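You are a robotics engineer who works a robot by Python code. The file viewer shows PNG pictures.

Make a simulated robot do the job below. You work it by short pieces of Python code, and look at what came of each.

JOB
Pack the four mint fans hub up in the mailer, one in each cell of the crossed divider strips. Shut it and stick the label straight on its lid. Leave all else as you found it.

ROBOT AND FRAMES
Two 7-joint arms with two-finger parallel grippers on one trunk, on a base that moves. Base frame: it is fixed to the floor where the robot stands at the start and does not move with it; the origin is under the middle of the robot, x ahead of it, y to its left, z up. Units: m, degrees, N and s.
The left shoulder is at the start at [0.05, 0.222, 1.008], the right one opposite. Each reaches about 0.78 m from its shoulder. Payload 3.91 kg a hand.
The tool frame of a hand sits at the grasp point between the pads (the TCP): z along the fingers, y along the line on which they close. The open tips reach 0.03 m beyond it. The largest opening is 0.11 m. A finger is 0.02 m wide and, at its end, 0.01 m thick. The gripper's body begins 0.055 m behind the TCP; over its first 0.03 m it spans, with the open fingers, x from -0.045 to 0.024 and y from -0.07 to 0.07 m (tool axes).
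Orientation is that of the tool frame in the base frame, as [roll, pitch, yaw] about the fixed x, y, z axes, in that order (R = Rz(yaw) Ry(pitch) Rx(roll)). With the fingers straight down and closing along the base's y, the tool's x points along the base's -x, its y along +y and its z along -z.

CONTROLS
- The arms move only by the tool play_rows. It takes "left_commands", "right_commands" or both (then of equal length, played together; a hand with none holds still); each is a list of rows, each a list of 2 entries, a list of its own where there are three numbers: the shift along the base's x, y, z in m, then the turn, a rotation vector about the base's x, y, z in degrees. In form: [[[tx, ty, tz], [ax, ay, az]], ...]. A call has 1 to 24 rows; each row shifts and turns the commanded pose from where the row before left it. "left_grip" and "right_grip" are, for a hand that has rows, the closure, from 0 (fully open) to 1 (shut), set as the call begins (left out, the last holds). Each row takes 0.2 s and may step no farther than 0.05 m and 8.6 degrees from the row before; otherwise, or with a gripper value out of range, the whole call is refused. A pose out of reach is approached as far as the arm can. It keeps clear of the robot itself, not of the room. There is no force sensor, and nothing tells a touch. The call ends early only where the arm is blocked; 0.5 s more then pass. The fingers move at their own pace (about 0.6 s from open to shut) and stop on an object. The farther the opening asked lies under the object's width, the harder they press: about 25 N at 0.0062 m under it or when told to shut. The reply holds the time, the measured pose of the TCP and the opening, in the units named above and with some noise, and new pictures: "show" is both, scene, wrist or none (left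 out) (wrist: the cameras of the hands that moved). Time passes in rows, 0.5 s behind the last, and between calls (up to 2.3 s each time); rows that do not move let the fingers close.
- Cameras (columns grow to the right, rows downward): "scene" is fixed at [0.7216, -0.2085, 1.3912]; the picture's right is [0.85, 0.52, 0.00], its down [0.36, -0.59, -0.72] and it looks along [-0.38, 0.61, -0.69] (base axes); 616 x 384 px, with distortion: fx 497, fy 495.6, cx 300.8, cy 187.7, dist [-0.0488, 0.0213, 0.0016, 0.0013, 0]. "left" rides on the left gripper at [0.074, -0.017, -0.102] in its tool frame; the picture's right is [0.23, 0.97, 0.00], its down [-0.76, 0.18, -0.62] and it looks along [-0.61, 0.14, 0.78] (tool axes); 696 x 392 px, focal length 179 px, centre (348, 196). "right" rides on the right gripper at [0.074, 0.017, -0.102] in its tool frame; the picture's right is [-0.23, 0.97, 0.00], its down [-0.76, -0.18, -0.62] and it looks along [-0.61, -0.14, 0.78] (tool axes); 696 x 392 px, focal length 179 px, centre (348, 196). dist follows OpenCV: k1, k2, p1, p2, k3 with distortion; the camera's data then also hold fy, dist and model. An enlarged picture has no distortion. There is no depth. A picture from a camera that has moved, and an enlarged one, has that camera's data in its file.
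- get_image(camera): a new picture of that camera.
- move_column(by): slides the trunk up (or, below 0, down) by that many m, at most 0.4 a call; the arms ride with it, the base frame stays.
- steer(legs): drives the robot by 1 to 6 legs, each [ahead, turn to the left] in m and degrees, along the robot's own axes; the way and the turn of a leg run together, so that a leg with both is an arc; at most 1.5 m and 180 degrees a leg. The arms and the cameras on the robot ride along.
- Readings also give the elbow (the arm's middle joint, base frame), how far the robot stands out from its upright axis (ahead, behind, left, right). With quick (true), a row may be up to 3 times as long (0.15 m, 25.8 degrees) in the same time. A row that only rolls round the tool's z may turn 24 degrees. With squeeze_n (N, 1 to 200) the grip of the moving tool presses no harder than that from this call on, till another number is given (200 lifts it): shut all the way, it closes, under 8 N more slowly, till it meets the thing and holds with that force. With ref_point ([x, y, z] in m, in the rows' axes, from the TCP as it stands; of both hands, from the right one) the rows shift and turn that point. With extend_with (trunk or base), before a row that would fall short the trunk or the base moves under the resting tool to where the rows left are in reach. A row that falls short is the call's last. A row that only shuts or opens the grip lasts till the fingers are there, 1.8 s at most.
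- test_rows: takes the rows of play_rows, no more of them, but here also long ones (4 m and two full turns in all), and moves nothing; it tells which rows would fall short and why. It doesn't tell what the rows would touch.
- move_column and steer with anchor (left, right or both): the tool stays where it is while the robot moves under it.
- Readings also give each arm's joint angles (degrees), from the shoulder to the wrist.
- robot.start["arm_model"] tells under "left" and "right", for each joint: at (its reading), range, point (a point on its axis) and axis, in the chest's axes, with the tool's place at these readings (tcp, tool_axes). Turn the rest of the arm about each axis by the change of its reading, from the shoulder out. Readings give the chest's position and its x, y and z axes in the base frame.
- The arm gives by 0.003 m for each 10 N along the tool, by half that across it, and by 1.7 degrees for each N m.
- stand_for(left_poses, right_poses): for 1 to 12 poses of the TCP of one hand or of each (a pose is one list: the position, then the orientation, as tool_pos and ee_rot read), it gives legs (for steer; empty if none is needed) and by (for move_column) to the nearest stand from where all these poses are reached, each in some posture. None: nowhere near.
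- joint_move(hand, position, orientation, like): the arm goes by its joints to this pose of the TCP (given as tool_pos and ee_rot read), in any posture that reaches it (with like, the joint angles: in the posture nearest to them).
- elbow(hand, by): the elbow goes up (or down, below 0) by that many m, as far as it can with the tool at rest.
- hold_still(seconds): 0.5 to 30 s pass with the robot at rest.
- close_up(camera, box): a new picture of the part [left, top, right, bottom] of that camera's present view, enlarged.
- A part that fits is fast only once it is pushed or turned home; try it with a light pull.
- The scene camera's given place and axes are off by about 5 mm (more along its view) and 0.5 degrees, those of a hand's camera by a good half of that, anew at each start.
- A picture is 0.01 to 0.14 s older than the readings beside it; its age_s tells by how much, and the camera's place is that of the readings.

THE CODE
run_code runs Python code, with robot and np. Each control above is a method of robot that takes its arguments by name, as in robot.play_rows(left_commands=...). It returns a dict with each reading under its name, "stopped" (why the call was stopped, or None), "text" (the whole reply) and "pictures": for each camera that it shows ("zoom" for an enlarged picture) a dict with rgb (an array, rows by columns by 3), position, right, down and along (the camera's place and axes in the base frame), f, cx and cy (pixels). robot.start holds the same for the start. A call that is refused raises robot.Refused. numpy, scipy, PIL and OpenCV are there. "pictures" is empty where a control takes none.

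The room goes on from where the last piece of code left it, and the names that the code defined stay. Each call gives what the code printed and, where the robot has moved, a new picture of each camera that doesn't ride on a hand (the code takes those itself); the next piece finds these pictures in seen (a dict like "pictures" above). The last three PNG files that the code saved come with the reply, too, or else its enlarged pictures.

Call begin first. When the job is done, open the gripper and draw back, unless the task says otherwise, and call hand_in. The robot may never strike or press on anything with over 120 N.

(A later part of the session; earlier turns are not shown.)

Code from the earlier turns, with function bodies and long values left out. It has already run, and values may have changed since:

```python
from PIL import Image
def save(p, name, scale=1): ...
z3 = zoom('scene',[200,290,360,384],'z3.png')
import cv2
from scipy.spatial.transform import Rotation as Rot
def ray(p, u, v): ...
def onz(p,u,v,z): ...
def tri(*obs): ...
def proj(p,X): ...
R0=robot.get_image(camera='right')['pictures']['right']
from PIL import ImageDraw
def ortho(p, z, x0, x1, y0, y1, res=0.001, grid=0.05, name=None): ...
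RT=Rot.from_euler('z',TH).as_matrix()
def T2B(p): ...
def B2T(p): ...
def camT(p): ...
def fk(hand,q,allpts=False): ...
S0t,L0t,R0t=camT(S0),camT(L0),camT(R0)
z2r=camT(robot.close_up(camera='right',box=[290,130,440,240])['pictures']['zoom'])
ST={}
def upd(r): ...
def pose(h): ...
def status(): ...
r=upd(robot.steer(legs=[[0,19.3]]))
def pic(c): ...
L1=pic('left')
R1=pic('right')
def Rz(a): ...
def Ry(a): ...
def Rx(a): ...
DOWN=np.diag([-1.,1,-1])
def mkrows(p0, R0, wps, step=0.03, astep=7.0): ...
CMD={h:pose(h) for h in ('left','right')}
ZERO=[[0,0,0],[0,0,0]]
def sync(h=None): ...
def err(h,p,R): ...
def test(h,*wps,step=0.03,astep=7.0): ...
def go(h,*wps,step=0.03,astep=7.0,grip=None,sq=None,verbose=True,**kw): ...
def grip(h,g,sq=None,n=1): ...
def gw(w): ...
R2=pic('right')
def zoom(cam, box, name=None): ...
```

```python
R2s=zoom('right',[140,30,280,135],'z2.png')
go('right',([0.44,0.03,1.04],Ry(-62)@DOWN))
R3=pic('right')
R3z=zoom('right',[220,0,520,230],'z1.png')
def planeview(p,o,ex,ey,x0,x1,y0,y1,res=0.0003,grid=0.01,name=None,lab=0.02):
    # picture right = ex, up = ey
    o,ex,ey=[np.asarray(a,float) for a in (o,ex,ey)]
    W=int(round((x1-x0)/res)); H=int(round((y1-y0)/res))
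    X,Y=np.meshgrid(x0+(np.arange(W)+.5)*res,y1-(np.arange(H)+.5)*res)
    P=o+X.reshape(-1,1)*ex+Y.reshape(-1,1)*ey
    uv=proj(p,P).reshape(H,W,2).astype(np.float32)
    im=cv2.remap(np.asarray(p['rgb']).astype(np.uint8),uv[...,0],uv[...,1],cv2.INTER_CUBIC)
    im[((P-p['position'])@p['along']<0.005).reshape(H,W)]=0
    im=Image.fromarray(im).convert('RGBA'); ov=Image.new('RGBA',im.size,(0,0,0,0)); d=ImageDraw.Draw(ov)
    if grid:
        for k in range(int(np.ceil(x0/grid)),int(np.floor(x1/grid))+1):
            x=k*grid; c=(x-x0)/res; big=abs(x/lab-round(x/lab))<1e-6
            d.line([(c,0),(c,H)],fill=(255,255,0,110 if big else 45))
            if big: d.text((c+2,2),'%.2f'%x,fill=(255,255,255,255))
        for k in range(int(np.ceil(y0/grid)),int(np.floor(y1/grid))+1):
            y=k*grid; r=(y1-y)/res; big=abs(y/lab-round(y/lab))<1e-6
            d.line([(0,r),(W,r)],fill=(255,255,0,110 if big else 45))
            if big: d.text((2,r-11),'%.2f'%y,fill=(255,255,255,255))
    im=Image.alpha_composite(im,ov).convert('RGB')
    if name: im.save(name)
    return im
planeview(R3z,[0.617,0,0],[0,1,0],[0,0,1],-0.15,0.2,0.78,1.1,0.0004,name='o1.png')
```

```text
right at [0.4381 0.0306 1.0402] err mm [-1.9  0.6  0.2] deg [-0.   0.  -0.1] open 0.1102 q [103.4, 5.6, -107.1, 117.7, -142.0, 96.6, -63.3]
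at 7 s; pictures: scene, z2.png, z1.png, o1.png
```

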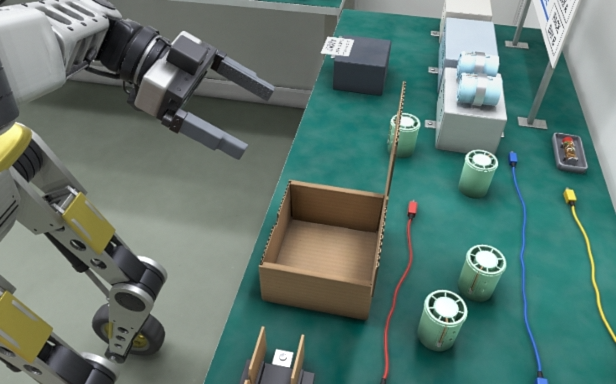

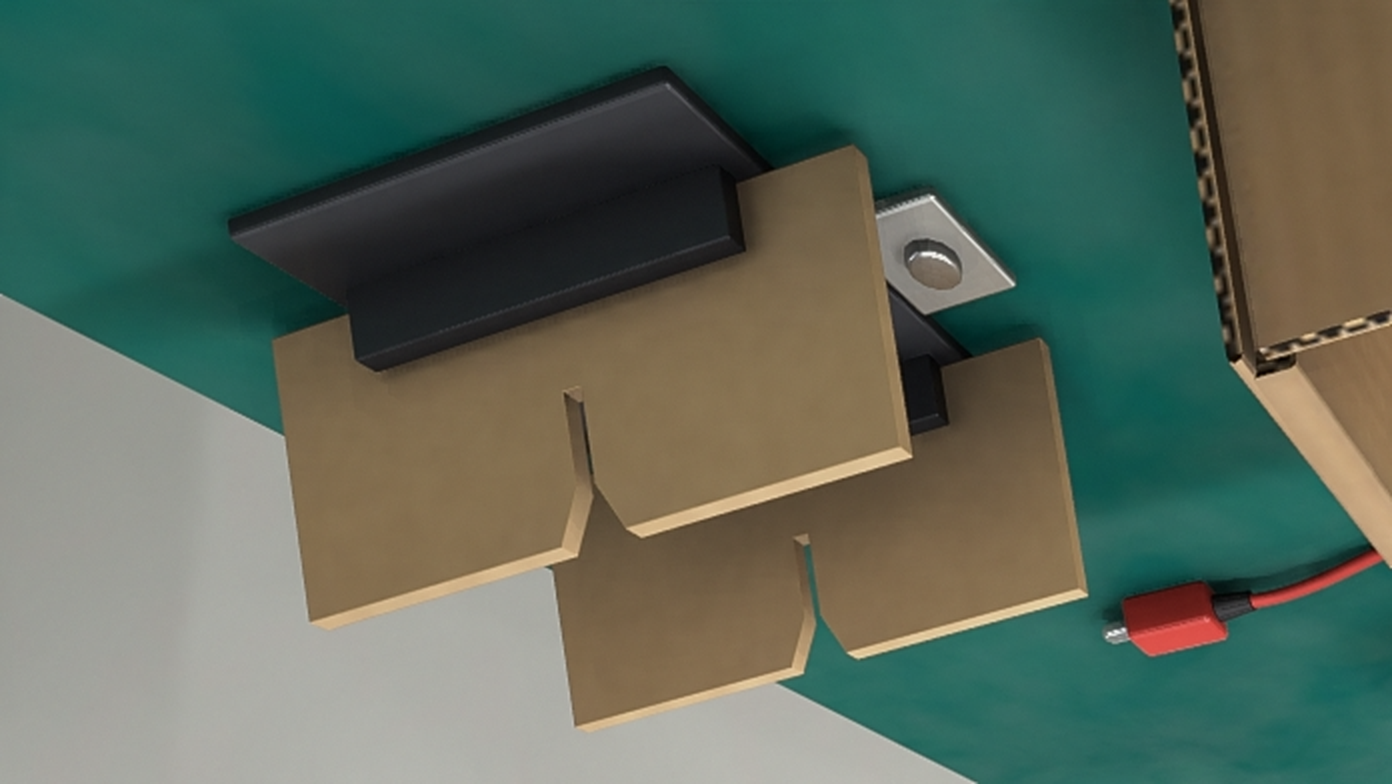

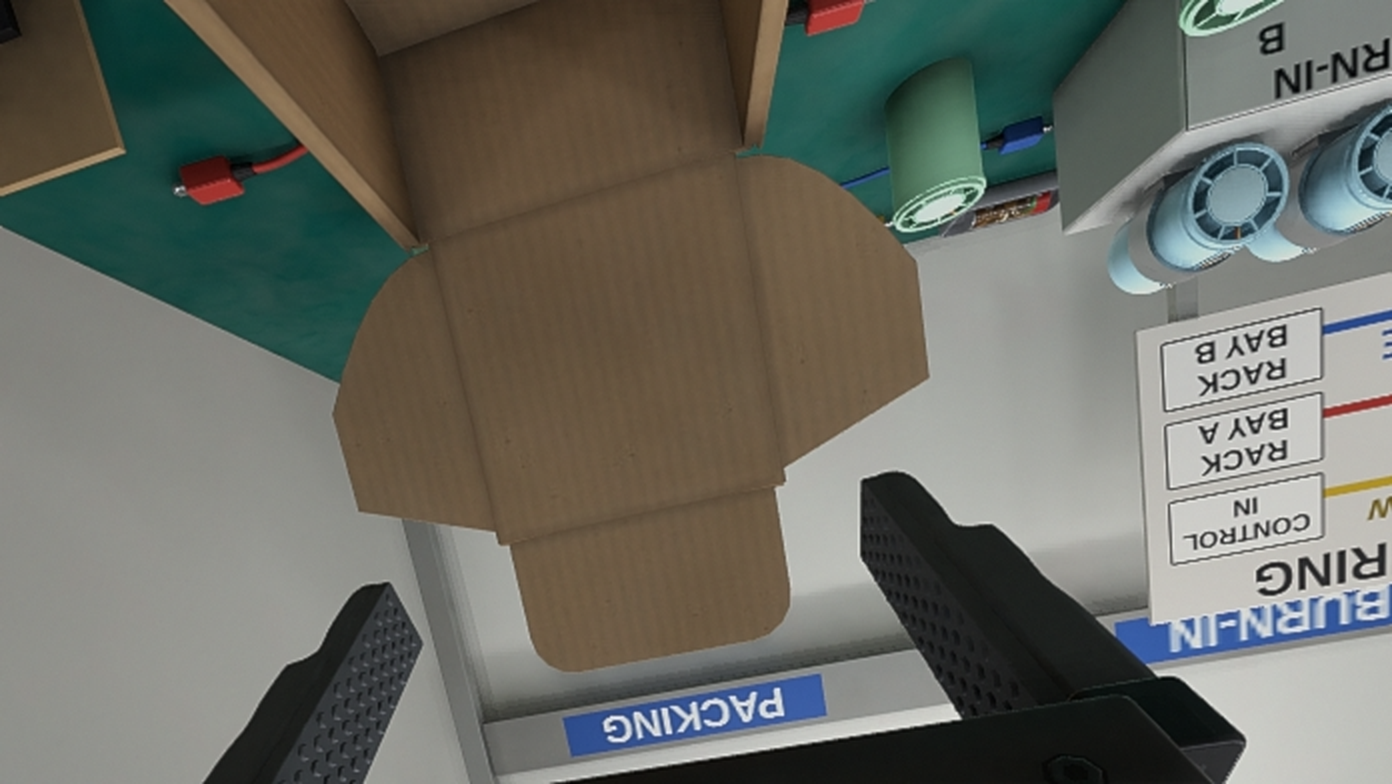

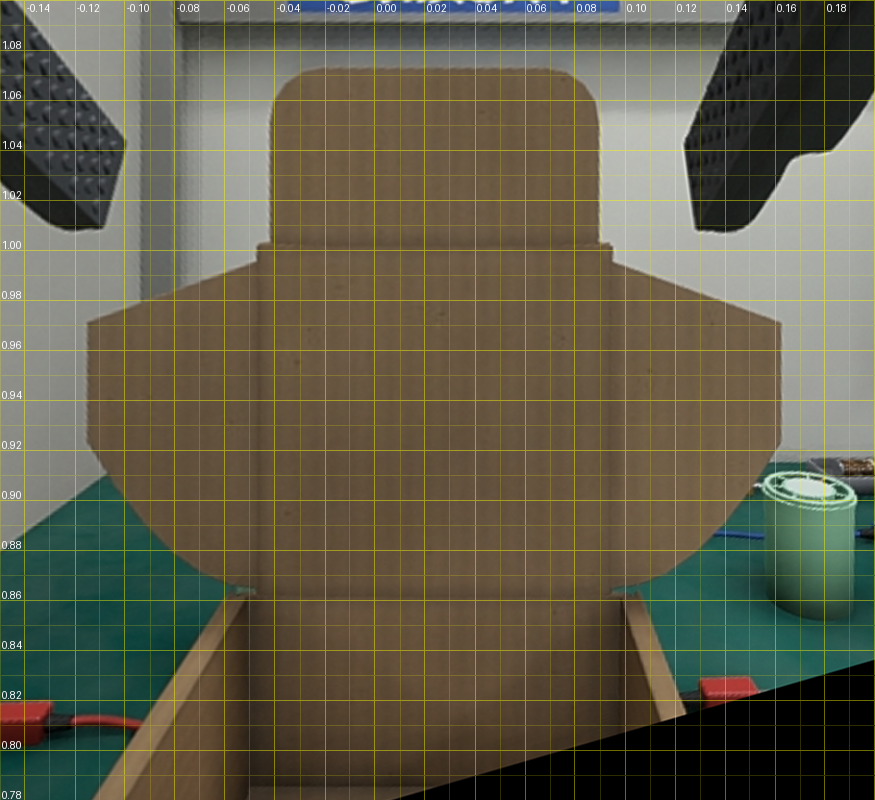

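```python
print('carton bottom', onz(R1,565/2,185/2,0), onz(R1,500/2,18/2,0))
print('carton top', tri((R1,507/2,217/2),(R0t,592/2,277/2)), tri((R1,292/2,280/2),(R0t,415/2,402/2)), tri((R1,100/2,82/2),(R0t,235/2,280/2)))
print('carton bottom', onz(R0t,628/2,218/2,0), onz(R0t,527/2,75/2,0))
print('legs', onz(L1,470/2,152/2,0), onz(L1,902/2,203/2,0), onz(L1,828/2,245/2,0), onz(R0t,692/2,215/2,0))
S1=pic('scene')
o,d=ray(S1,132,298); 
for v in (0.12,0.16,0.2): print('knee',o+d*(v-o[1])/d[1])
z3s=camT(z3)
def tz(*obs): 
    X,e=tri(*[(p,u/s,v/s) for p,u,v,s in obs]); return X,e
print('s1 top L front', tz((R2s,905,448,2),(z2r,444,178,1),(z3s,239,151,1)))
print('s1 top R front', tz((R2s,311,621,2),(z2r,170,308,1)))
print('s1 bot L front', tz((R2s,853,146,2),(z2r,421,108,1)))
print('s1 bot R front', tz((R2s,274,341,2),(z2r,187,228,1)))
print('s2 top L front', tz((R2s,1082,589,2),(z2r,495,267,1),(z3s,392,182,1)))
print('s2 bot L front', tz((R2s,1040,338,2),(z2r,467,189,1)))
a=planeview(R2s,[0.4975,0,0],[0,1,0],[0,0,1],-0.27,-0.11,0.78,0.86,0.00015,grid=0.005,lab=0.01)
b=planeview(R2s,[0.5475,0,0],[0,1,0],[0,0,1],-0.27,-0.11,0.78,0.86,0.00015,grid=0.005,lab=0.01)
def stack(ims,name,horiz=False):
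    if horiz:
        im=Image.new('RGB',(sum(i.width for i in ims),max(i.height for i in ims))); x=0
        for i in ims: im.paste(i,(x,0)); x+=i.width
    else:
        im=Image.new('RGB',(max(i.width for i in ims),sum(i.height for i in ims))); y=0
        for i in ims: im.paste(i,(0,y)); y+=i.height
    im.save(name)
stack([a,b],'o1.png')
```

```text
carton bottom [ 0.4657 -0.3963  0.    ] [ 0.1208 -0.3912  0.    ]
carton top (array([ 0.46  , -0.3834,  0.4273]), [0.0008, 0.0008]) (array([ 0.4652, -0.9098,  0.4236]), [0.0027, 0.0027]) (array([ 0.1375, -0.8976,  0.4358]), [0.001, 0.001])
carton bottom [ 0.4614 -0.3864  0.    ] [ 0.1218 -0.3906  0.    ]
legs [ 0.5606 -0.2365  0.    ] [0.3956 1.049  0.    ] [0.5637 0.8821 0.    ] [ 0.5459 -0.2387  0.    ]
knee [0.0849 0.12   0.4001]
knee [0.0467 0.16   0.3284]
knee [0.0084 0.2    0.2568]
s1 top L front (array([ 0.4974, -0.1302,  0.8433]), [0.0001, 0.0001, 0.0001])
s1 top R front (array([ 0.4965, -0.2529,  0.8434]), [0.0001, 0.0001])
s1 bot L front (array([ 0.4973, -0.1302,  0.7898]), [0.0008, 0.0008])
s1 bot R front (array([ 0.4959, -0.2518,  0.7905]), [0.0, 0.0])
s2 top L front (array([ 0.5474, -0.1304,  0.8429]), [0.0006, 0.0002, 0.0004])
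s2 bot L front (array([ 0.5455, -0.1297,  0.7904]), [0.0009, 0.0009])
at 7 s; pictures: o1.png
```

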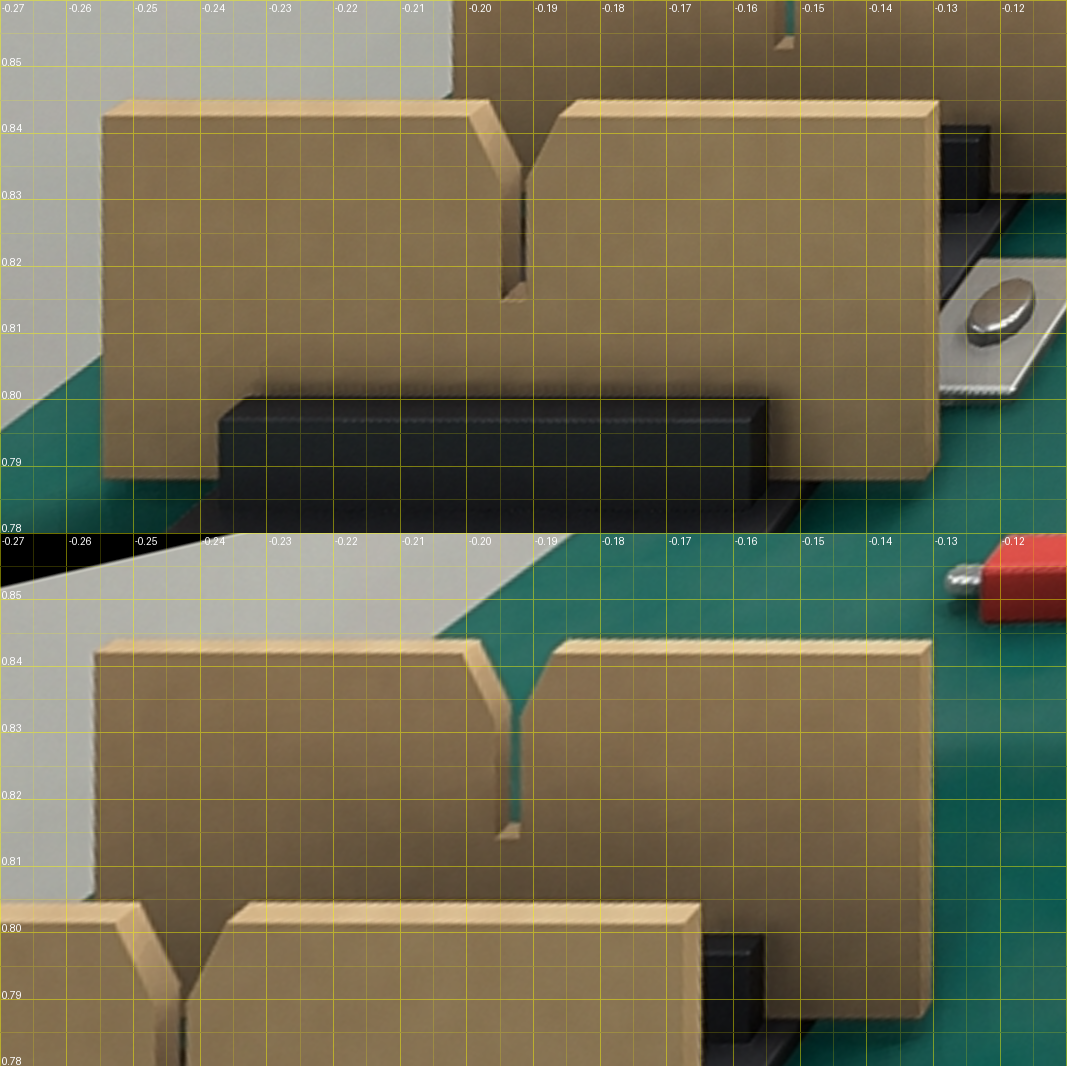

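```python
RP=Rz(90)@DOWN
print(RP)
r=test('right',([0.36,-0.1,1.04],Rz(30)@Ry(-20)@DOWN),([0.33,-0.19,1.03],RP))
if 'every row' in r['text']:
    go('right',([0.36,-0.1,1.04],Rz(30)@Ry(-20)@DOWN),([0.33,-0.19,1.03],RP)); status()
```

```text
[[-0. -1.  0.]
 [-1.  0.  0.]
 [ 0.  0. -1.]]
right hand would fall short: row 6, 7 (row 6: joint 7 at its end (1 is at the shoulder); short by 0.01 m and 6.0 degrees; another posture of the arm reaches the last pose; with extend_with the robot looks for a place from which the rows are in reach)
at 7 s; pictures: scene
```

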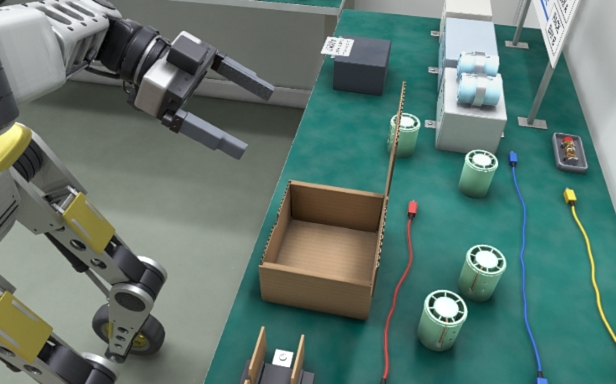

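```python
RP=Rz(-90)@DOWN
def test(h,*wps):
    rows=mkrows(*CMD[h],list(wps),0.4,85)
    r=robot.test_rows(**{h+'_commands':rows}); print(h,len(rows),'rows:',r['text']); return 'every row' in r['text']
D=0.17
RH=Rx(90)@RP
print(RH)
test('right',([0.36,-0.1,1.04],Rz(-30)@Ry(-20)@DOWN),([0.33,-0.17,1.03],RP),([0.33,-0.16,0.853],RP),([0.33,-0.16,1.0],RP),([0.33,-0.05,1.02],RH))
LH=Rx(-90)@Rz(-90)@DOWN
print(LH)
test('left',([0.33,0.2,1.05],Rz(-45)@DOWN),([0.33,0.1,1.02],LH),([0.33,0.0,1.02],LH),([0.33,0.0,1.02],Rz(-90)@DOWN),([0.36,-0.19,1.0],DOWN),([0.36,-0.19,0.86],DOWN))
```

```text
[[-0.  1.  0.]
 [ 0.  0.  1.]
 [ 1.  0. -0.]]
right 6 rows: every row is in reach
[[-0.  1.  0.]
 [ 0.  0. -1.]
 [-1. -0. -0.]]
left 9 rows: left hand would fall short: row 5, 6, 7, 8, 9 (row 5: the arm would meet the other arm; short by 0.0 m and 24.0 degrees; no clear posture reaches the last pose from here; with extend_with the robot looks for a place from which the rows are in reach)
at 7 s; pictures: scene
```

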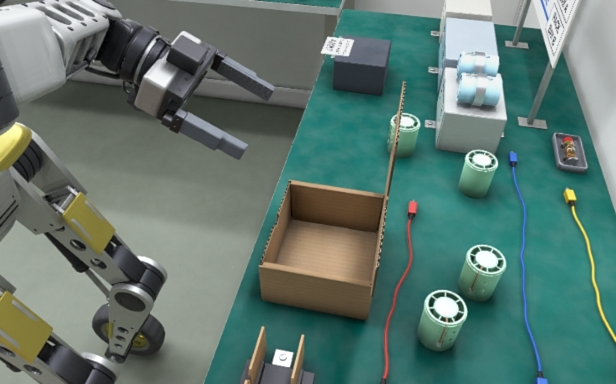

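```python
go('right',([0.36,-0.1,1.04],Rz(-30)@Ry(-20)@DOWN),([0.33,-0.17,1.03],RP))
r=upd(robot.steer(legs=[[0.17,0]])); sync(); status()
R4=pic('right'); save(R4,'right.png',2)
```

```text
right at [ 0.3282 -0.1697  1.0308] err mm [-1.8  0.3  0.8] deg [ 0.3 -0.2 -0.1] open 0.1102 q [97.7, 52.3, -85.8, 128.9, -79.9, 94.8, -12.7]
left p [0.5556 0.3897 1.131 ] x [-1.    -0.002  0.002] z [-0.002 -0.    -1.   ] open 0.1099 q [109.3, 73.4, -82.8, 100.4, 100.8, -114.2, 29.7] elb [0.317  0.5018 1.2017]
right p [ 0.5011 -0.1686  1.0295] x [-0.002  1.    -0.   ] z [-0.003 -0.    -1.   ] open 0.1102 q [97.7, 52.0, -85.8, 128.4, -79.7, 95.0, -13.0] elb [ 0.4193 -0.4459  1.1917]
t 12.6 base [0.1653, 0.054, 19.2] chest [0.1703 0.0006 1.163 ] travel [-0.405, 0.077] out [0.431, 0.293, 0.563, 0.505]
at 13 s; pictures: scene, right.png
```

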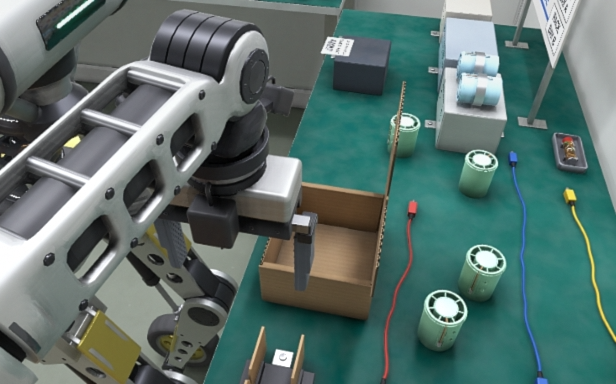

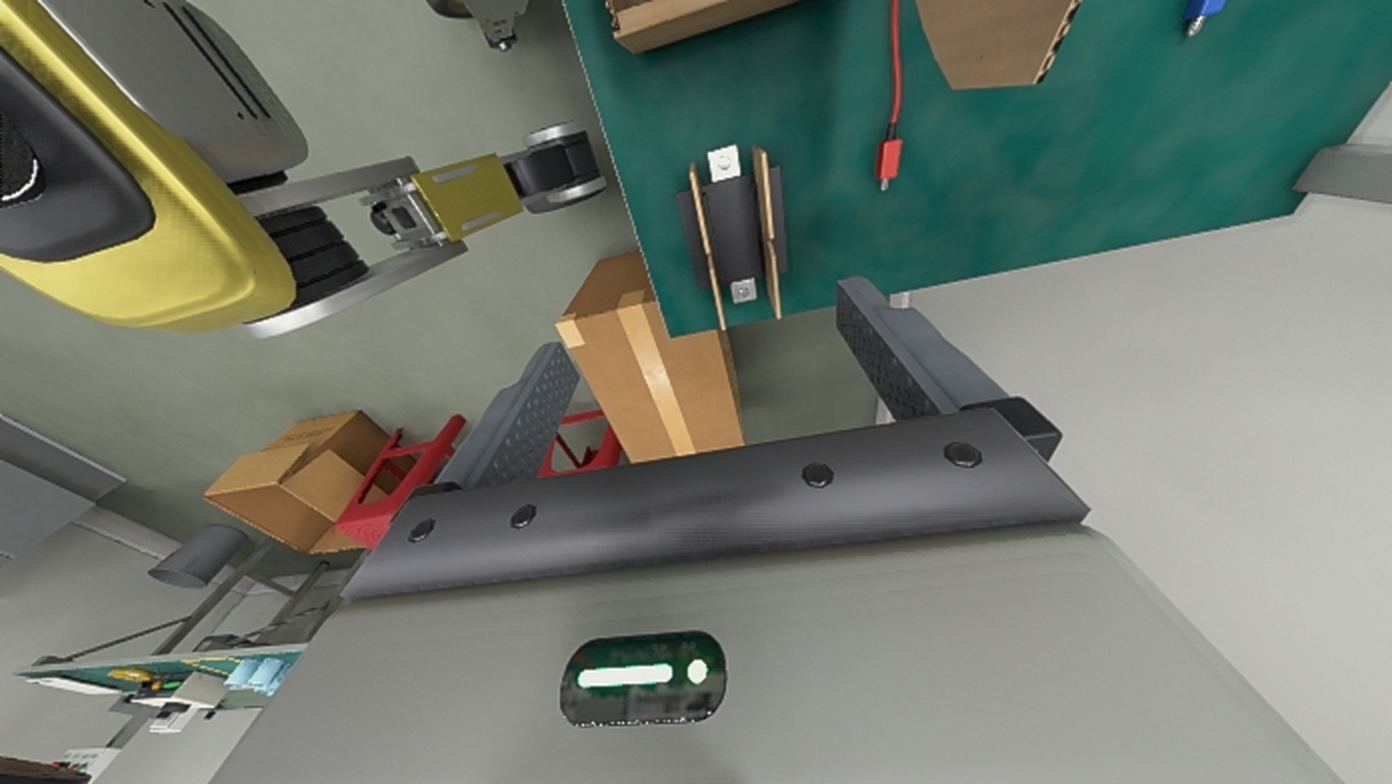

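```python
go('right',([0.4985,-0.165,0.895],RP),grip=gw(0.026))
def mark(p,pts,col=(255,0,0),scale=2,im=None,r=5):
    if im is None:
        im=Image.fromarray(np.asarray(p['rgb']).astype(np.uint8)); im=im.resize((im.width*scale,im.height*scale),Image.LANCZOS)
    d=ImageDraw.Draw(im)
    for X in pts:
        u,v=(proj(p,X)+0.0)*scale
        d.line([(u-r,v),(u+r,v)],fill=col); d.line([(u,v-r),(u,v+r)],fill=col)
    return im
def tips(h):
    p,R=pose(h); w=ST[h+'_opening']/2
    return [p+R@np.array([x,y,0.03]) for x in (-.01,.01) for y in (-w,w)]
R5=zoom('right',[260,60,460,240])
strip=[[u,v,z] for u in (0.497,0.500,0.547,0.550) for v in (-0.130,-0.253) for z in (0.843,0.789)]
im=mark(R5,tips('right')); mark(R5,strip,(0,255,255),im=im); im.save('z1.png')
```

```text
right at [ 0.4998 -0.1635  0.8978] err mm [1.3 1.5 2.8] deg [-0.  -0.2 -0. ] open 0.0261 q [80.8, 50.7, -97.2, 127.9, -103.6, 82.4, -11.6]
at 14 s; pictures: scene, z1.png
```

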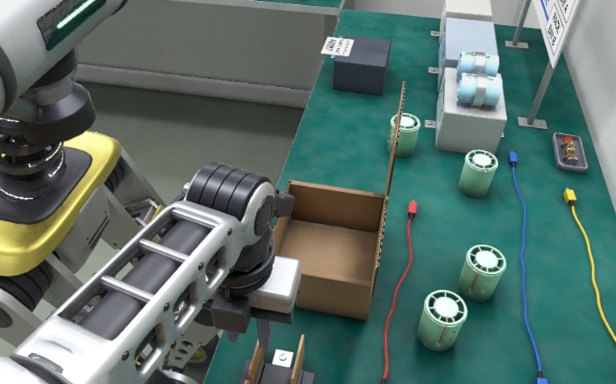

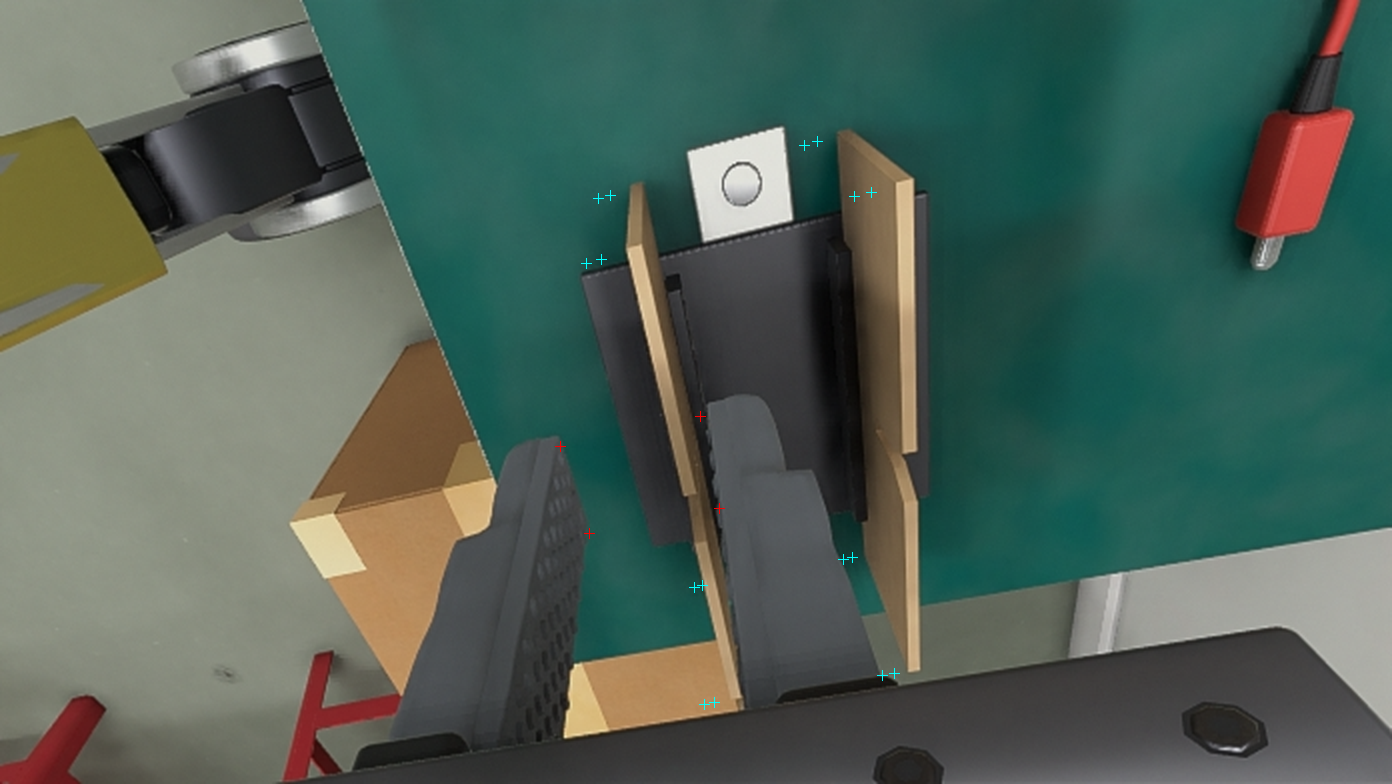

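```python
for i in range(3):
    upd(robot.hold_still(seconds=0.5)); print(pose('right')[0], ST['right_ee_rot'], pose('left')[0])
def zoomat(cam,X,half=70,name=None,full=None):
    p=full or pic(cam); u,v=proj(p,X)
    W,H=(616,384) if cam=='scene' else (696,392)
    hw=half*W/H
    u=np.clip(u,hw,W-hw); v=np.clip(v,half,H-half)
    return zoom(cam,[u-hw,v-half,u+hw,v+half],name)
def snap(h,X,half=70):
    upd(robot.hold_still(seconds=0.5))
    z=zoomat(h,X,half); z['tool']=pose(h); z['hand']=h; z['open']=ST[h+'_opening']; return z
C=[0.525,-0.19,0.82]
V=[]
V.append(snap('right',C,85))
go('right',([0.50,-0.215,0.90],DOWN),grip=0); V.append(snap('right',C,85))
go('right',([0.53,-0.21,0.90],Rz(-160)@DOWN) if False else ([0.53,-0.21,0.90],Rz(-80)@DOWN),([0.53,-0.21,0.90],Rz(-170)@DOWN)); V.append(snap('right',C,85))
for i,v in enumerate(V): save(v,'v%d.png'%i,2)
```

```text
[ 0.4998 -0.1636  0.8978] [179.8, 0.0, 109.1] [0.5559 0.3897 1.1312]
[ 0.4998 -0.1636  0.8978] [179.8, 0.0, 109.1] [0.5559 0.3897 1.1312]
[ 0.4998 -0.1636  0.8978] [179.8, 0.0, 109.1] [0.5559 0.3897 1.1312]
right at [ 0.4999 -0.2161  0.9005] err mm [-0.1 -1.1  0.5] deg [0.  0.  0.1] open 0.1097 q [86.4, 61.0, -102.3, 129.1, -101.3, 79.2, -110.8]
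right at [ 0.5304 -0.2105  0.9009] err mm [ 0.4 -0.5  0.9] deg [0.1 0.  0. ] open 0.1097 q [79.6, 57.6, -93.7, 122.3, -101.5, 82.4, 55.9]
at 26 s; pictures: scene, v0.png, v1.png, v2.png
```

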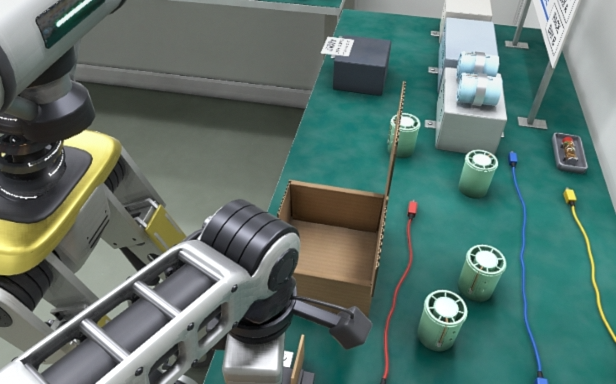

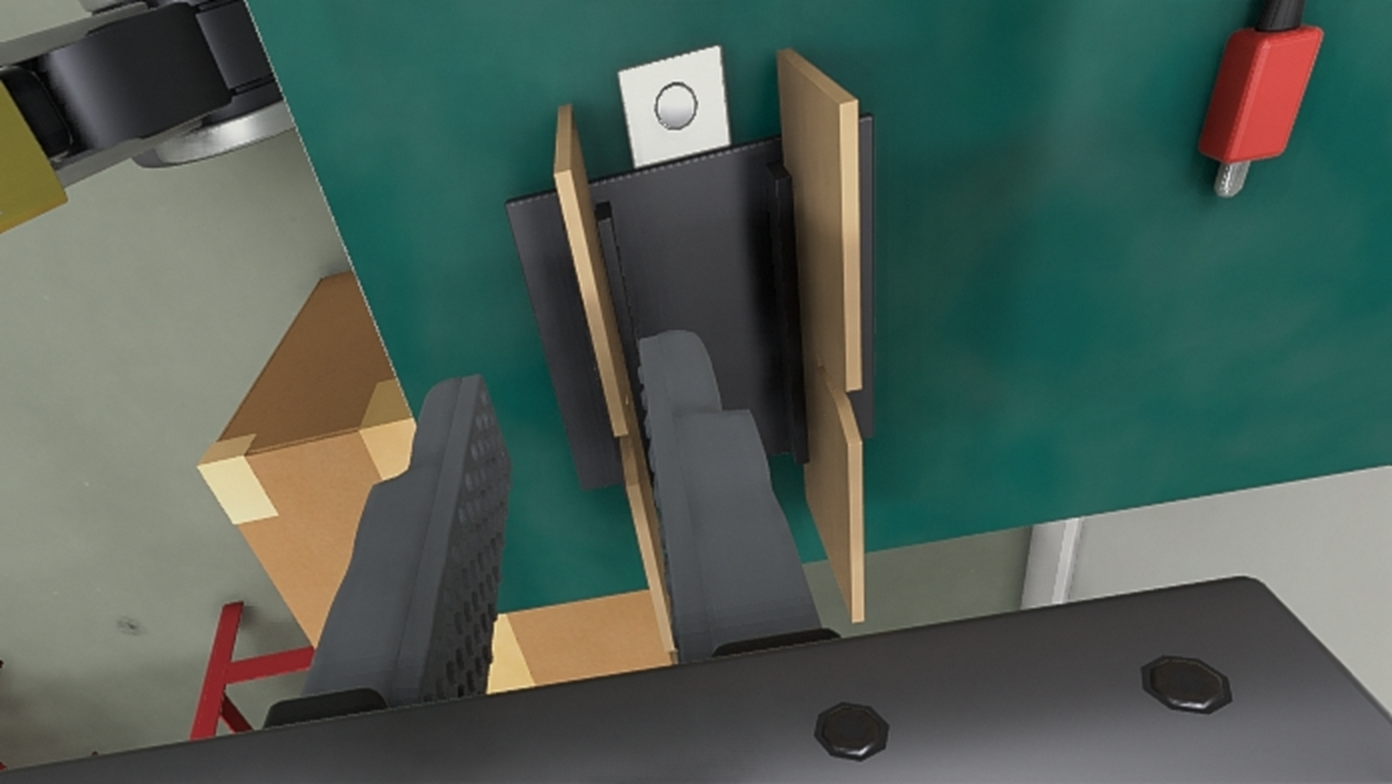

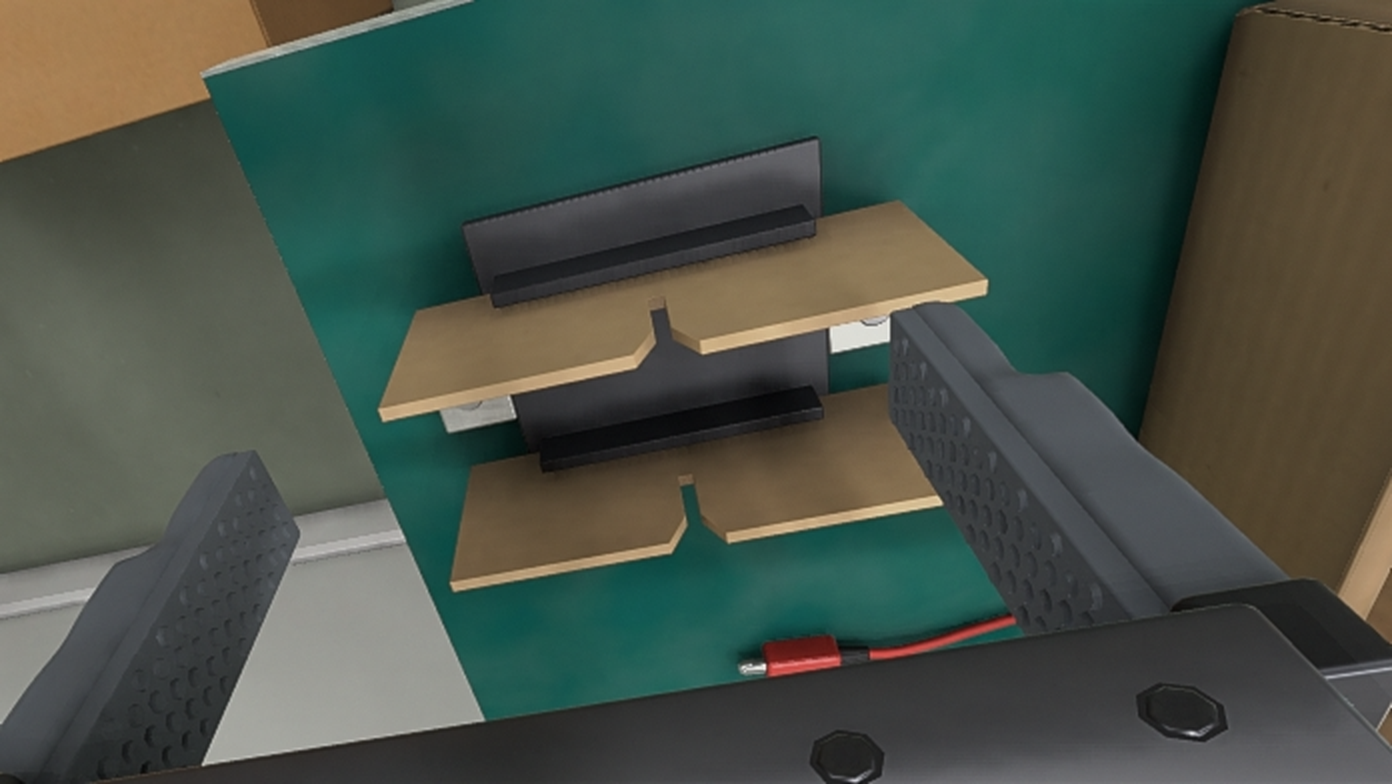

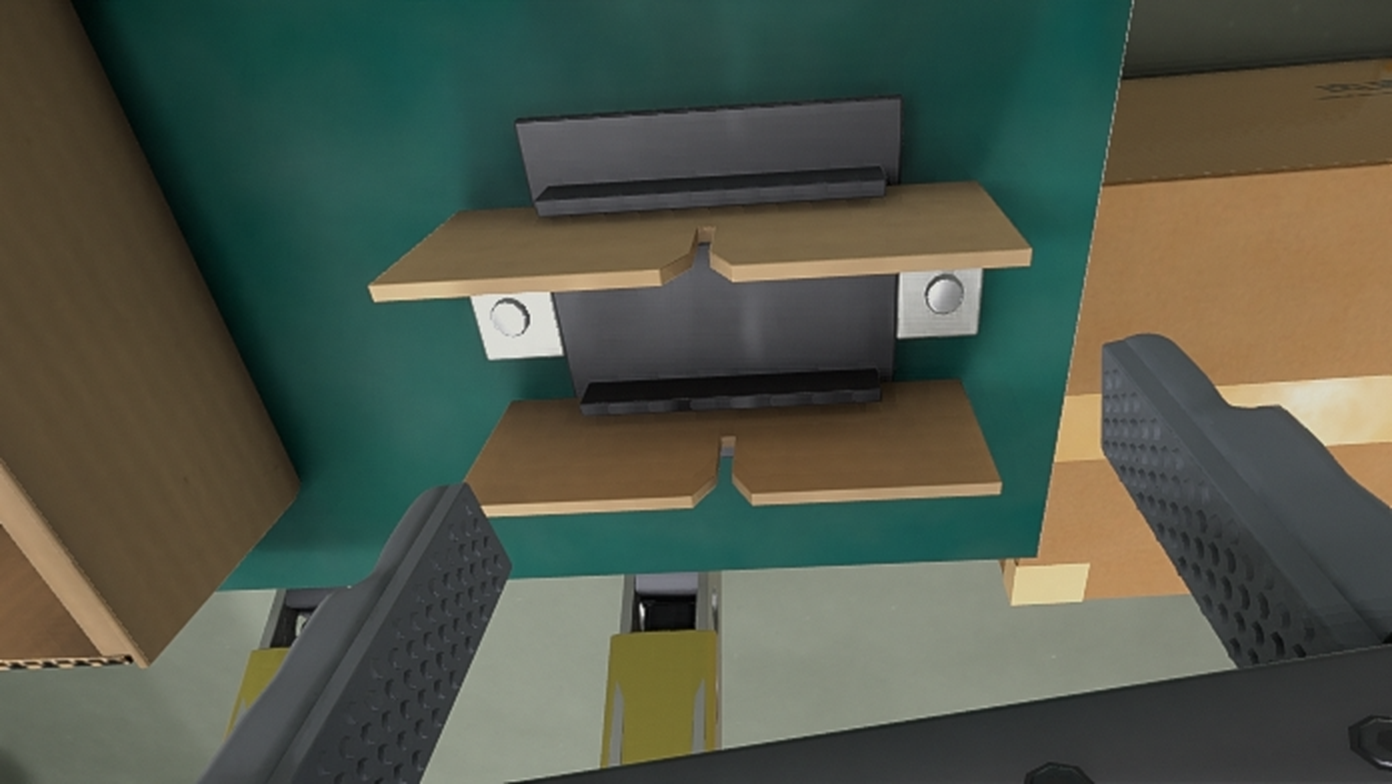

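```python
from scipy.optimize import least_squares
def corr(p,c):
    q=dict(p); M=np.stack([p['right'],p['down'],p['along']],1)
    M2=M@Rot.from_rotvec(c[3:]).as_matrix()
    q['position']=p['position']+M@c[:3]; q['right'],q['down'],q['along']=M2[:,0],M2[:,1],M2[:,2]
    return q
OBS=[]
def add(p,cam,d,s=2):
    for k,(u,v) in d.items(): OBS.append((p,cam,k,u/s,v/s))
add(V[0],'right',dict(a1TLf=(554,176),a1TLb=(569,173),a1BLf=(559,107),a1BLb=(571,104),a2TLf=(841,102),a2TLb=(858,99),a2BLf=(778,52),a2BLb=(791,49),a2TRf=(851,622),a2TRb=(864,620),a2FLf=(846,390),a2FLb=(861,388),a2FRf=(849,442),a2FRb=(862,440),pFL=(506,202),pBL=(873,116)))
add(V[1],'right',dict(a1TLf=(987,280),a1TLb=(987,293),a1TRf=(379,408),a1TRb=(383,421),a1BLf=(900,201),a1BRf=(417,311),a2TRf=(450,582),a2TRb=(453,591),a2BRf=(471,466),a2FRf=(670,544),a2FLf=(727,534),pFL=(819,139),pFR=(464,223),corner=(205,77)))
add(V[2],'right',dict(a2TLb=(369,286),a2TLf=(373,302),a2TRb=(1031,249),a2TRf=(1030,265),a2BLb=(458,211),a2FLb=(660,270),a2FLf=(661,286),a2FRb=(731,266),a2FRf=(731,281),a1TRb=(1001,483),a1TRf=(1000,493),a1BLb=(512,402),pBL=(516,122),corner=(1037,557)))
add(R2s,'right',dict(a1TLf=(905,448),a1TRf=(311,621),a1BLf=(853,146),a1BRf=(274,341),a2TLf=(1082,589),a2BLf=(1040,338),a2TRf=(576,726),pFL=(668,82),pFR=(230,237)))
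add(z2r,'right',dict(a1TLf=(444,178),a1TRf=(170,308),a1BLf=(421,108),a1BRf=(187,228),a2TLf=(495,267),a2BLf=(467,189),corner=(54,158)),1)
def BA(OBS,cams,fixed={}):
    names=sorted({o[2] for o in OBS if sum(1 for x in OBS if x[2]==o[2])>1})
    O=[o for o in OBS if o[2] in names]
    X0=[tri(*[(o[0],o[3],o[4]) for o in O if o[2]==n])[0] for n in names]
    nc=len(cams)
    def res(x,full=False):
        cs={c:x[6*i:6*i+6] for i,c in enumerate(cams)}; cs.update(fixed); X=x[6*nc:].reshape(-1,3); out=[]
        for p,c,n,u,v in O:
            q=corr(p,cs[c]); P=X[names.index(n)]; dist=(P-q['position'])@q['along']
            out+=list((proj(q,P)-[u,v])/q['f']*dist/0.0004)
        if full: return np.array(out).reshape(-1,2)*0.4
        for c in cams:
            s=2 if c=='scene' else 1
            out+=list(cs[c][:3]/0.003/s)+list(cs[c][3:]/0.005/s)
        return np.array(out)
    s=least_squares(res,np.r_[np.zeros(6*nc),np.ravel(X0)],loss='soft_l1',x_scale=0.001)
    e=res(s.x,True); print('rms mm',np.sqrt((e**2).mean()), 'max',np.abs(e).max())
    return {c:s.x[6*i:6*i+6] for i,c in enumerate(cams)}, dict(zip(names,s.x[6*nc:].reshape(-1,3))), list(zip([o[2] for o in O],e.round(1).tolist()))
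CC,PTS,E=BA(OBS,['right']); print(CC); 
for k,v in PTS.items(): print(k,v)
print(E)
```

```text
rms mm 0.6220497669341611 max 3.0733201448544083
{'right': array([ 0.0005, -0.0031, -0.0004, -0.0253, -0.0045,  0.0129])}
a1BLb [ 0.5077 -0.1327  0.785 ]
a1BLf [ 0.5056 -0.1323  0.7853]
a1BRf [ 0.5048 -0.2593  0.7836]
a1TLb [ 0.5082 -0.1315  0.84  ]
a1TLf [ 0.5049 -0.1322  0.8402]
a1TRb [ 0.5058 -0.2591  0.8413]
a1TRf [ 0.5026 -0.2592  0.8398]
a2BLb [ 0.5579 -0.1334  0.785 ]
a2BLf [ 0.5554 -0.1329  0.7865]
a2FLb [ 0.5576 -0.1893  0.8395]
a2FLf [ 0.5547 -0.1892  0.8406]
a2FRb [ 0.5575 -0.2029  0.8396]
a2FRf [ 0.5548 -0.203   0.8408]
a2TLb [ 0.5584 -0.1323  0.8385]
a2TLf [ 0.5555 -0.1333  0.8406]
a2TRb [ 0.5567 -0.2594  0.8416]
a2TRf [ 0.5535 -0.26    0.8406]
corner [ 0.4401 -0.2874  0.7839]
pBL [ 0.5755 -0.1521  0.7839]
pFL [ 0.4874 -0.1505  0.7834]
pFR [ 0.4859 -0.2395  0.7835]
[('a1TLf', [-0.1, 1.2]), ('a1TLb', [0.2, 0.1]), ('a1BLf', [-0.0, 0.4]), ('a1BLb', [-0.6, 0.9]), ('a2TLf', [0.0, 2.2]), ('a2TLb', [-0.6, 0.4]), ('a2BLf', [-0.1, 0.2]), ('a2BLb', [-0.7, 0.5]), ('a2TRf', [-0.0, -0.0]), ('a2TRb', [0.0, 0.2]), ('a2FLf', [0.2, 1.0]), ('a2FLb', [-0.3, 0.4]), ('a2FRf', [0.2, 1.3]), ('a2FRb', [-0.4, 0.4]), ('pFL', [0.1, 0.5]), ('pBL', [-1.0, 0.5]), ('a1TLf', [-0.3, -0.5]), ('a1TLb', [0.1, -0.2]), ('a1TRf', [0.1, -0.7]), ('a1TRb', [0.3, -0.1]), ('a1BLf', [-0.5, -0.7]), ('a1BRf', [0.0, -0.0]), ('a2TRf', [0.3, -0.9]), ('a2TRb', [1.1, -0.3]), ('a2FRf', [0.4, -0.8]), ('a2FLf', [0.0, -1.2]), ('pFL', [-0.0, -0.3]), ('pFR', [0.1, 0.1]), ('corner', [-0.7, -0.4]), ('a2TLb', [-0.5, -0.4]), ('a2TLf', [-0.0, 0.1]), ('a2TRb', [0.3, -0.0]), ('a2TRf', [0.5, -0.0]), ('a2BLb', [-0.7, -0.5]), ('a2FLb', [-0.3, -0.4]), ('a2FLf', [-0.3, -0.1]), ('a2FRb', [-0.3, -0.4]), ('a2FRf', [0.0, -0.2]), ('a1TRb',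 [0.3, 0.1]), ('a1TRf', [0.1, -0.3]), ('a1BLb', [-0.6, -0.9]), ('pBL', [-1.0, -0.5]), ('corner', [-1.5, -0.4]), ('a1TLf', [0.6, -0.3]), ('a1TRf', [-0.6, 0.5]), ('a1BLf', [0.6, -0.0]), ('a1BRf', [-0.5, -0.1]), ('a2TLf', [0.6, -0.7]), ('a2BLf', [0.3, -0.1]), ('a2TRf', [0.1, 0.3]), ('pFL', [0.5, -0.1]), ('pFR', [-0.1, -0.0]), ('a1TLf', [0.9, 0.8]), ('a1TRf', [1.0, 0.2]), ('a1BLf', [0.4, 0.1]), ('a1BRf', [1.4, 0.6]), ('a2TLf', [0.1, 0.2]), ('a2BLf', [-0.1, 0.0]), ('corner', [0.1, 3.1])]
at 26 s; pictures: none, as the robot has not moved
```

```python
O2=[o for o in OBS if any(o[0] is v for v in V)]
CC,PTS,E=BA(O2,['right']); print(CC)
for k,v in PTS.items(): print(k,v)
print(E)
for v in V:
    p,R=v['tool']; print(R.T@(v['position']-p), R.T@v['along'])
# scene view of the right hand camera/ fingers
S=pic('scene')
print(B2T([ST['robot x, y, heading'][0],ST['robot x, y, heading'][1],0]), ST['chest axes'])
```

```text
rms mm 0.2078883771924925 max 0.5607288809137875
{'right': array([ 0.003 , -0.0011, -0.0011, -0.0001, -0.0208,  0.0252])}
a1BLb [ 0.5096 -0.1298  0.7772]
a1BLf [ 0.5064 -0.1292  0.7785]
a1TLb [ 0.509  -0.1297  0.8367]
a1TLf [ 0.5063 -0.1296  0.8363]
a1TRb [ 0.5047 -0.2603  0.8355]
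a1TRf [ 0.5017 -0.2603  0.8349]
a2BLb [ 0.5617 -0.1317  0.778 ]
a2FLb [ 0.5592 -0.1897  0.8352]
a2FLf [ 0.5562 -0.1894  0.8356]
a2FRb [ 0.5587 -0.2036  0.835 ]
a2FRf [ 0.5559 -0.2035  0.8353]
a2TLb [ 0.5614 -0.1316  0.8354]
a2TLf [ 0.5584 -0.1312  0.8356]
a2TRb [ 0.5566 -0.262   0.8352]
a2TRf [ 0.5534 -0.2621  0.8349]
corner [ 0.4354 -0.2902  0.7719]
pBL [ 0.5795 -0.1515  0.7766]
pFL [ 0.4871 -0.1476  0.7754]
[('a1TLf', [-0.2, -0.1]), ('a1TLb', [-0.3, -0.1]), ('a1BLf', [-0.5, -0.1]), ('a1BLb', [-0.1, 0.1]), ('a2TLf', [-0.1, 0.1]), ('a2TLb', [-0.0, 0.0]), ('a2BLb', [-0.0, 0.0]), ('a2TRf', [0.3, 0.2]), ('a2TRb', [0.1, 0.3]), ('a2FLf', [0.3, 0.2]), ('a2FLb', [-0.0, 0.0]), ('a2FRf', [0.1, 0.4]), ('a2FRb', [-0.1, 0.1]), ('pFL', [-0.4, -0.1]), ('pBL', [-0.2, 0.1]), ('a1TLf', [-0.1, 0.2]), ('a1TLb', [-0.1, 0.3]), ('a1TRf', [0.3, -0.1]), ('a1TRb', [0.4, -0.1]), ('a1BLf', [-0.2, 0.3]), ('a2TRf', [0.2, -0.5]), ('a2TRb', [0.6, -0.3]), ('a2FRf', [0.4, -0.4]), ('a2FLf', [0.0, -0.4]), ('pFL', [-0.1, 0.3]), ('corner', [-0.1, 0.0]), ('a2TLb', [-0.0, -0.0]), ('a2TLf', [-0.1, -0.1]), ('a2TRb', [0.2, -0.0]), ('a2TRf', [0.1, 0.0]), ('a2BLb', [-0.0, -0.0]), ('a2FLb', [-0.0, -0.0]), ('a2FLf', [-0.1, 0.0]), ('a2FRb', [-0.1, -0.1]), ('a2FRf', [0.1, -0.1]), ('a1TRb', [0.4, 0.1]), ('a1TRf', [0.3, 0.1]), ('a1BLb', [-0.1, -0.1]), ('pBL', [-0.2, -0.2]), ('corner', [-0.1, -0.0])]
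[ 0.0729  0.0175 -0.099 ] [-0.6055 -0.1426  0.7831]
[ 0.0719  0.0162 -0.103 ] [-0.6063 -0.1404  0.7827]
[ 0.0734  0.0175 -0.1013] [-0.6044 -0.1465  0.783 ]
[ 0.1744 -0.003   0.    ] [[0.9449, 0.3272, 0.0], [-0.3272, 0.9449, 0.0], [0.0, 0.0, 1.0]]
at 26 s; pictures: none, as the robot has not moved
```

```python
MOUNT={'right':(np.array([0.074,0.017,-0.102]),None),'left':(np.array([0.074,-0.017,-0.102]),None)}
def camR(p): return np.stack([p['right'],p['down'],p['along']],1)
Rm_r=(Rot.from_euler('xyz',robot.start['right_ee_rot'],degrees=True).as_matrix()).T@camR(R0)
print(Rm_r)
for v,c in zip(V,[(0.4985,-0.165,0.895),(0.50,-0.215,0.90),(0.53,-0.21,0.90)]):
    Rt=camR(v)@Rm_r.T; pt=v['position']-Rt@MOUNT['right'][0]
    print('cam-derived - cmd',(pt-c)*1000,'reading - cmd',(v['tool'][0]-c)*1000, Rot.from_matrix(Rt@v['tool'][1].T).as_rotvec(degrees=True))
go('right',([0.49,-0.24,0.99],Rz(-170)@DOWN)); V.append(snap('right',C,66))
go('right',([0.47,-0.24,0.99],Rz(-90)@DOWN),([0.47,-0.24,0.99],DOWN),([0.47,-0.16,0.99],DOWN)); V.append(snap('right',C,66))
go('right',([0.49,-0.27,0.90],Rx(25)@Rz(-20)@DOWN)); V.append(snap('right',C,85))
for i,v in enumerate(V[3:]): save(v,'v%d.png'%(i+3),2)
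```

```text
[[-0.2292 -0.7616 -0.6062]
 [ 0.9734 -0.1794 -0.1426]
 [-0.0002 -0.6227  0.7825]]
cam-derived - cmd [ 1.8121  0.3348 -0.2419] reading - cmd [1.2664 1.3589 2.8   ] [0.0702 0.0705 0.0911]
cam-derived - cmd [ 2.3642 -1.7095  1.3673] reading - cmd [ 0.2002 -1.1751  0.4   ] [0.0117 0.0201 0.1865]
cam-derived - cmd [-0.1186 -0.709   0.0301] reading - cmd [ 0.2768 -0.6104  0.8   ] [ 0.1552 -0.0638 -0.1916]
right at [ 0.4897 -0.2407  0.9917] err mm [-0.3 -0.7  1.7] deg [ 0.  -0.1  0.1] open 0.1097 q [90.5, 68.8, -84.7, 133.1, -86.0, 94.0, 54.6]
right at [ 0.4689 -0.1601  0.9918] err mm [-1.1 -0.1  1.8] deg [-0.  -0.1 -0.3] open 0.1097 q [88.9, 51.7, -83.5, 136.0, -86.4, 94.5, -95.3]
right at [ 0.4898 -0.2706  0.9021] err mm [-0.2 -0.6  2.1] deg [-0.  -0.2 -0.3] open 0.1097 q [69.0, 85.1, -86.4, 124.2, -80.0, 61.6, -127.0]
at 37 s; pictures: scene, v3.png, v4.png, v5.png
```

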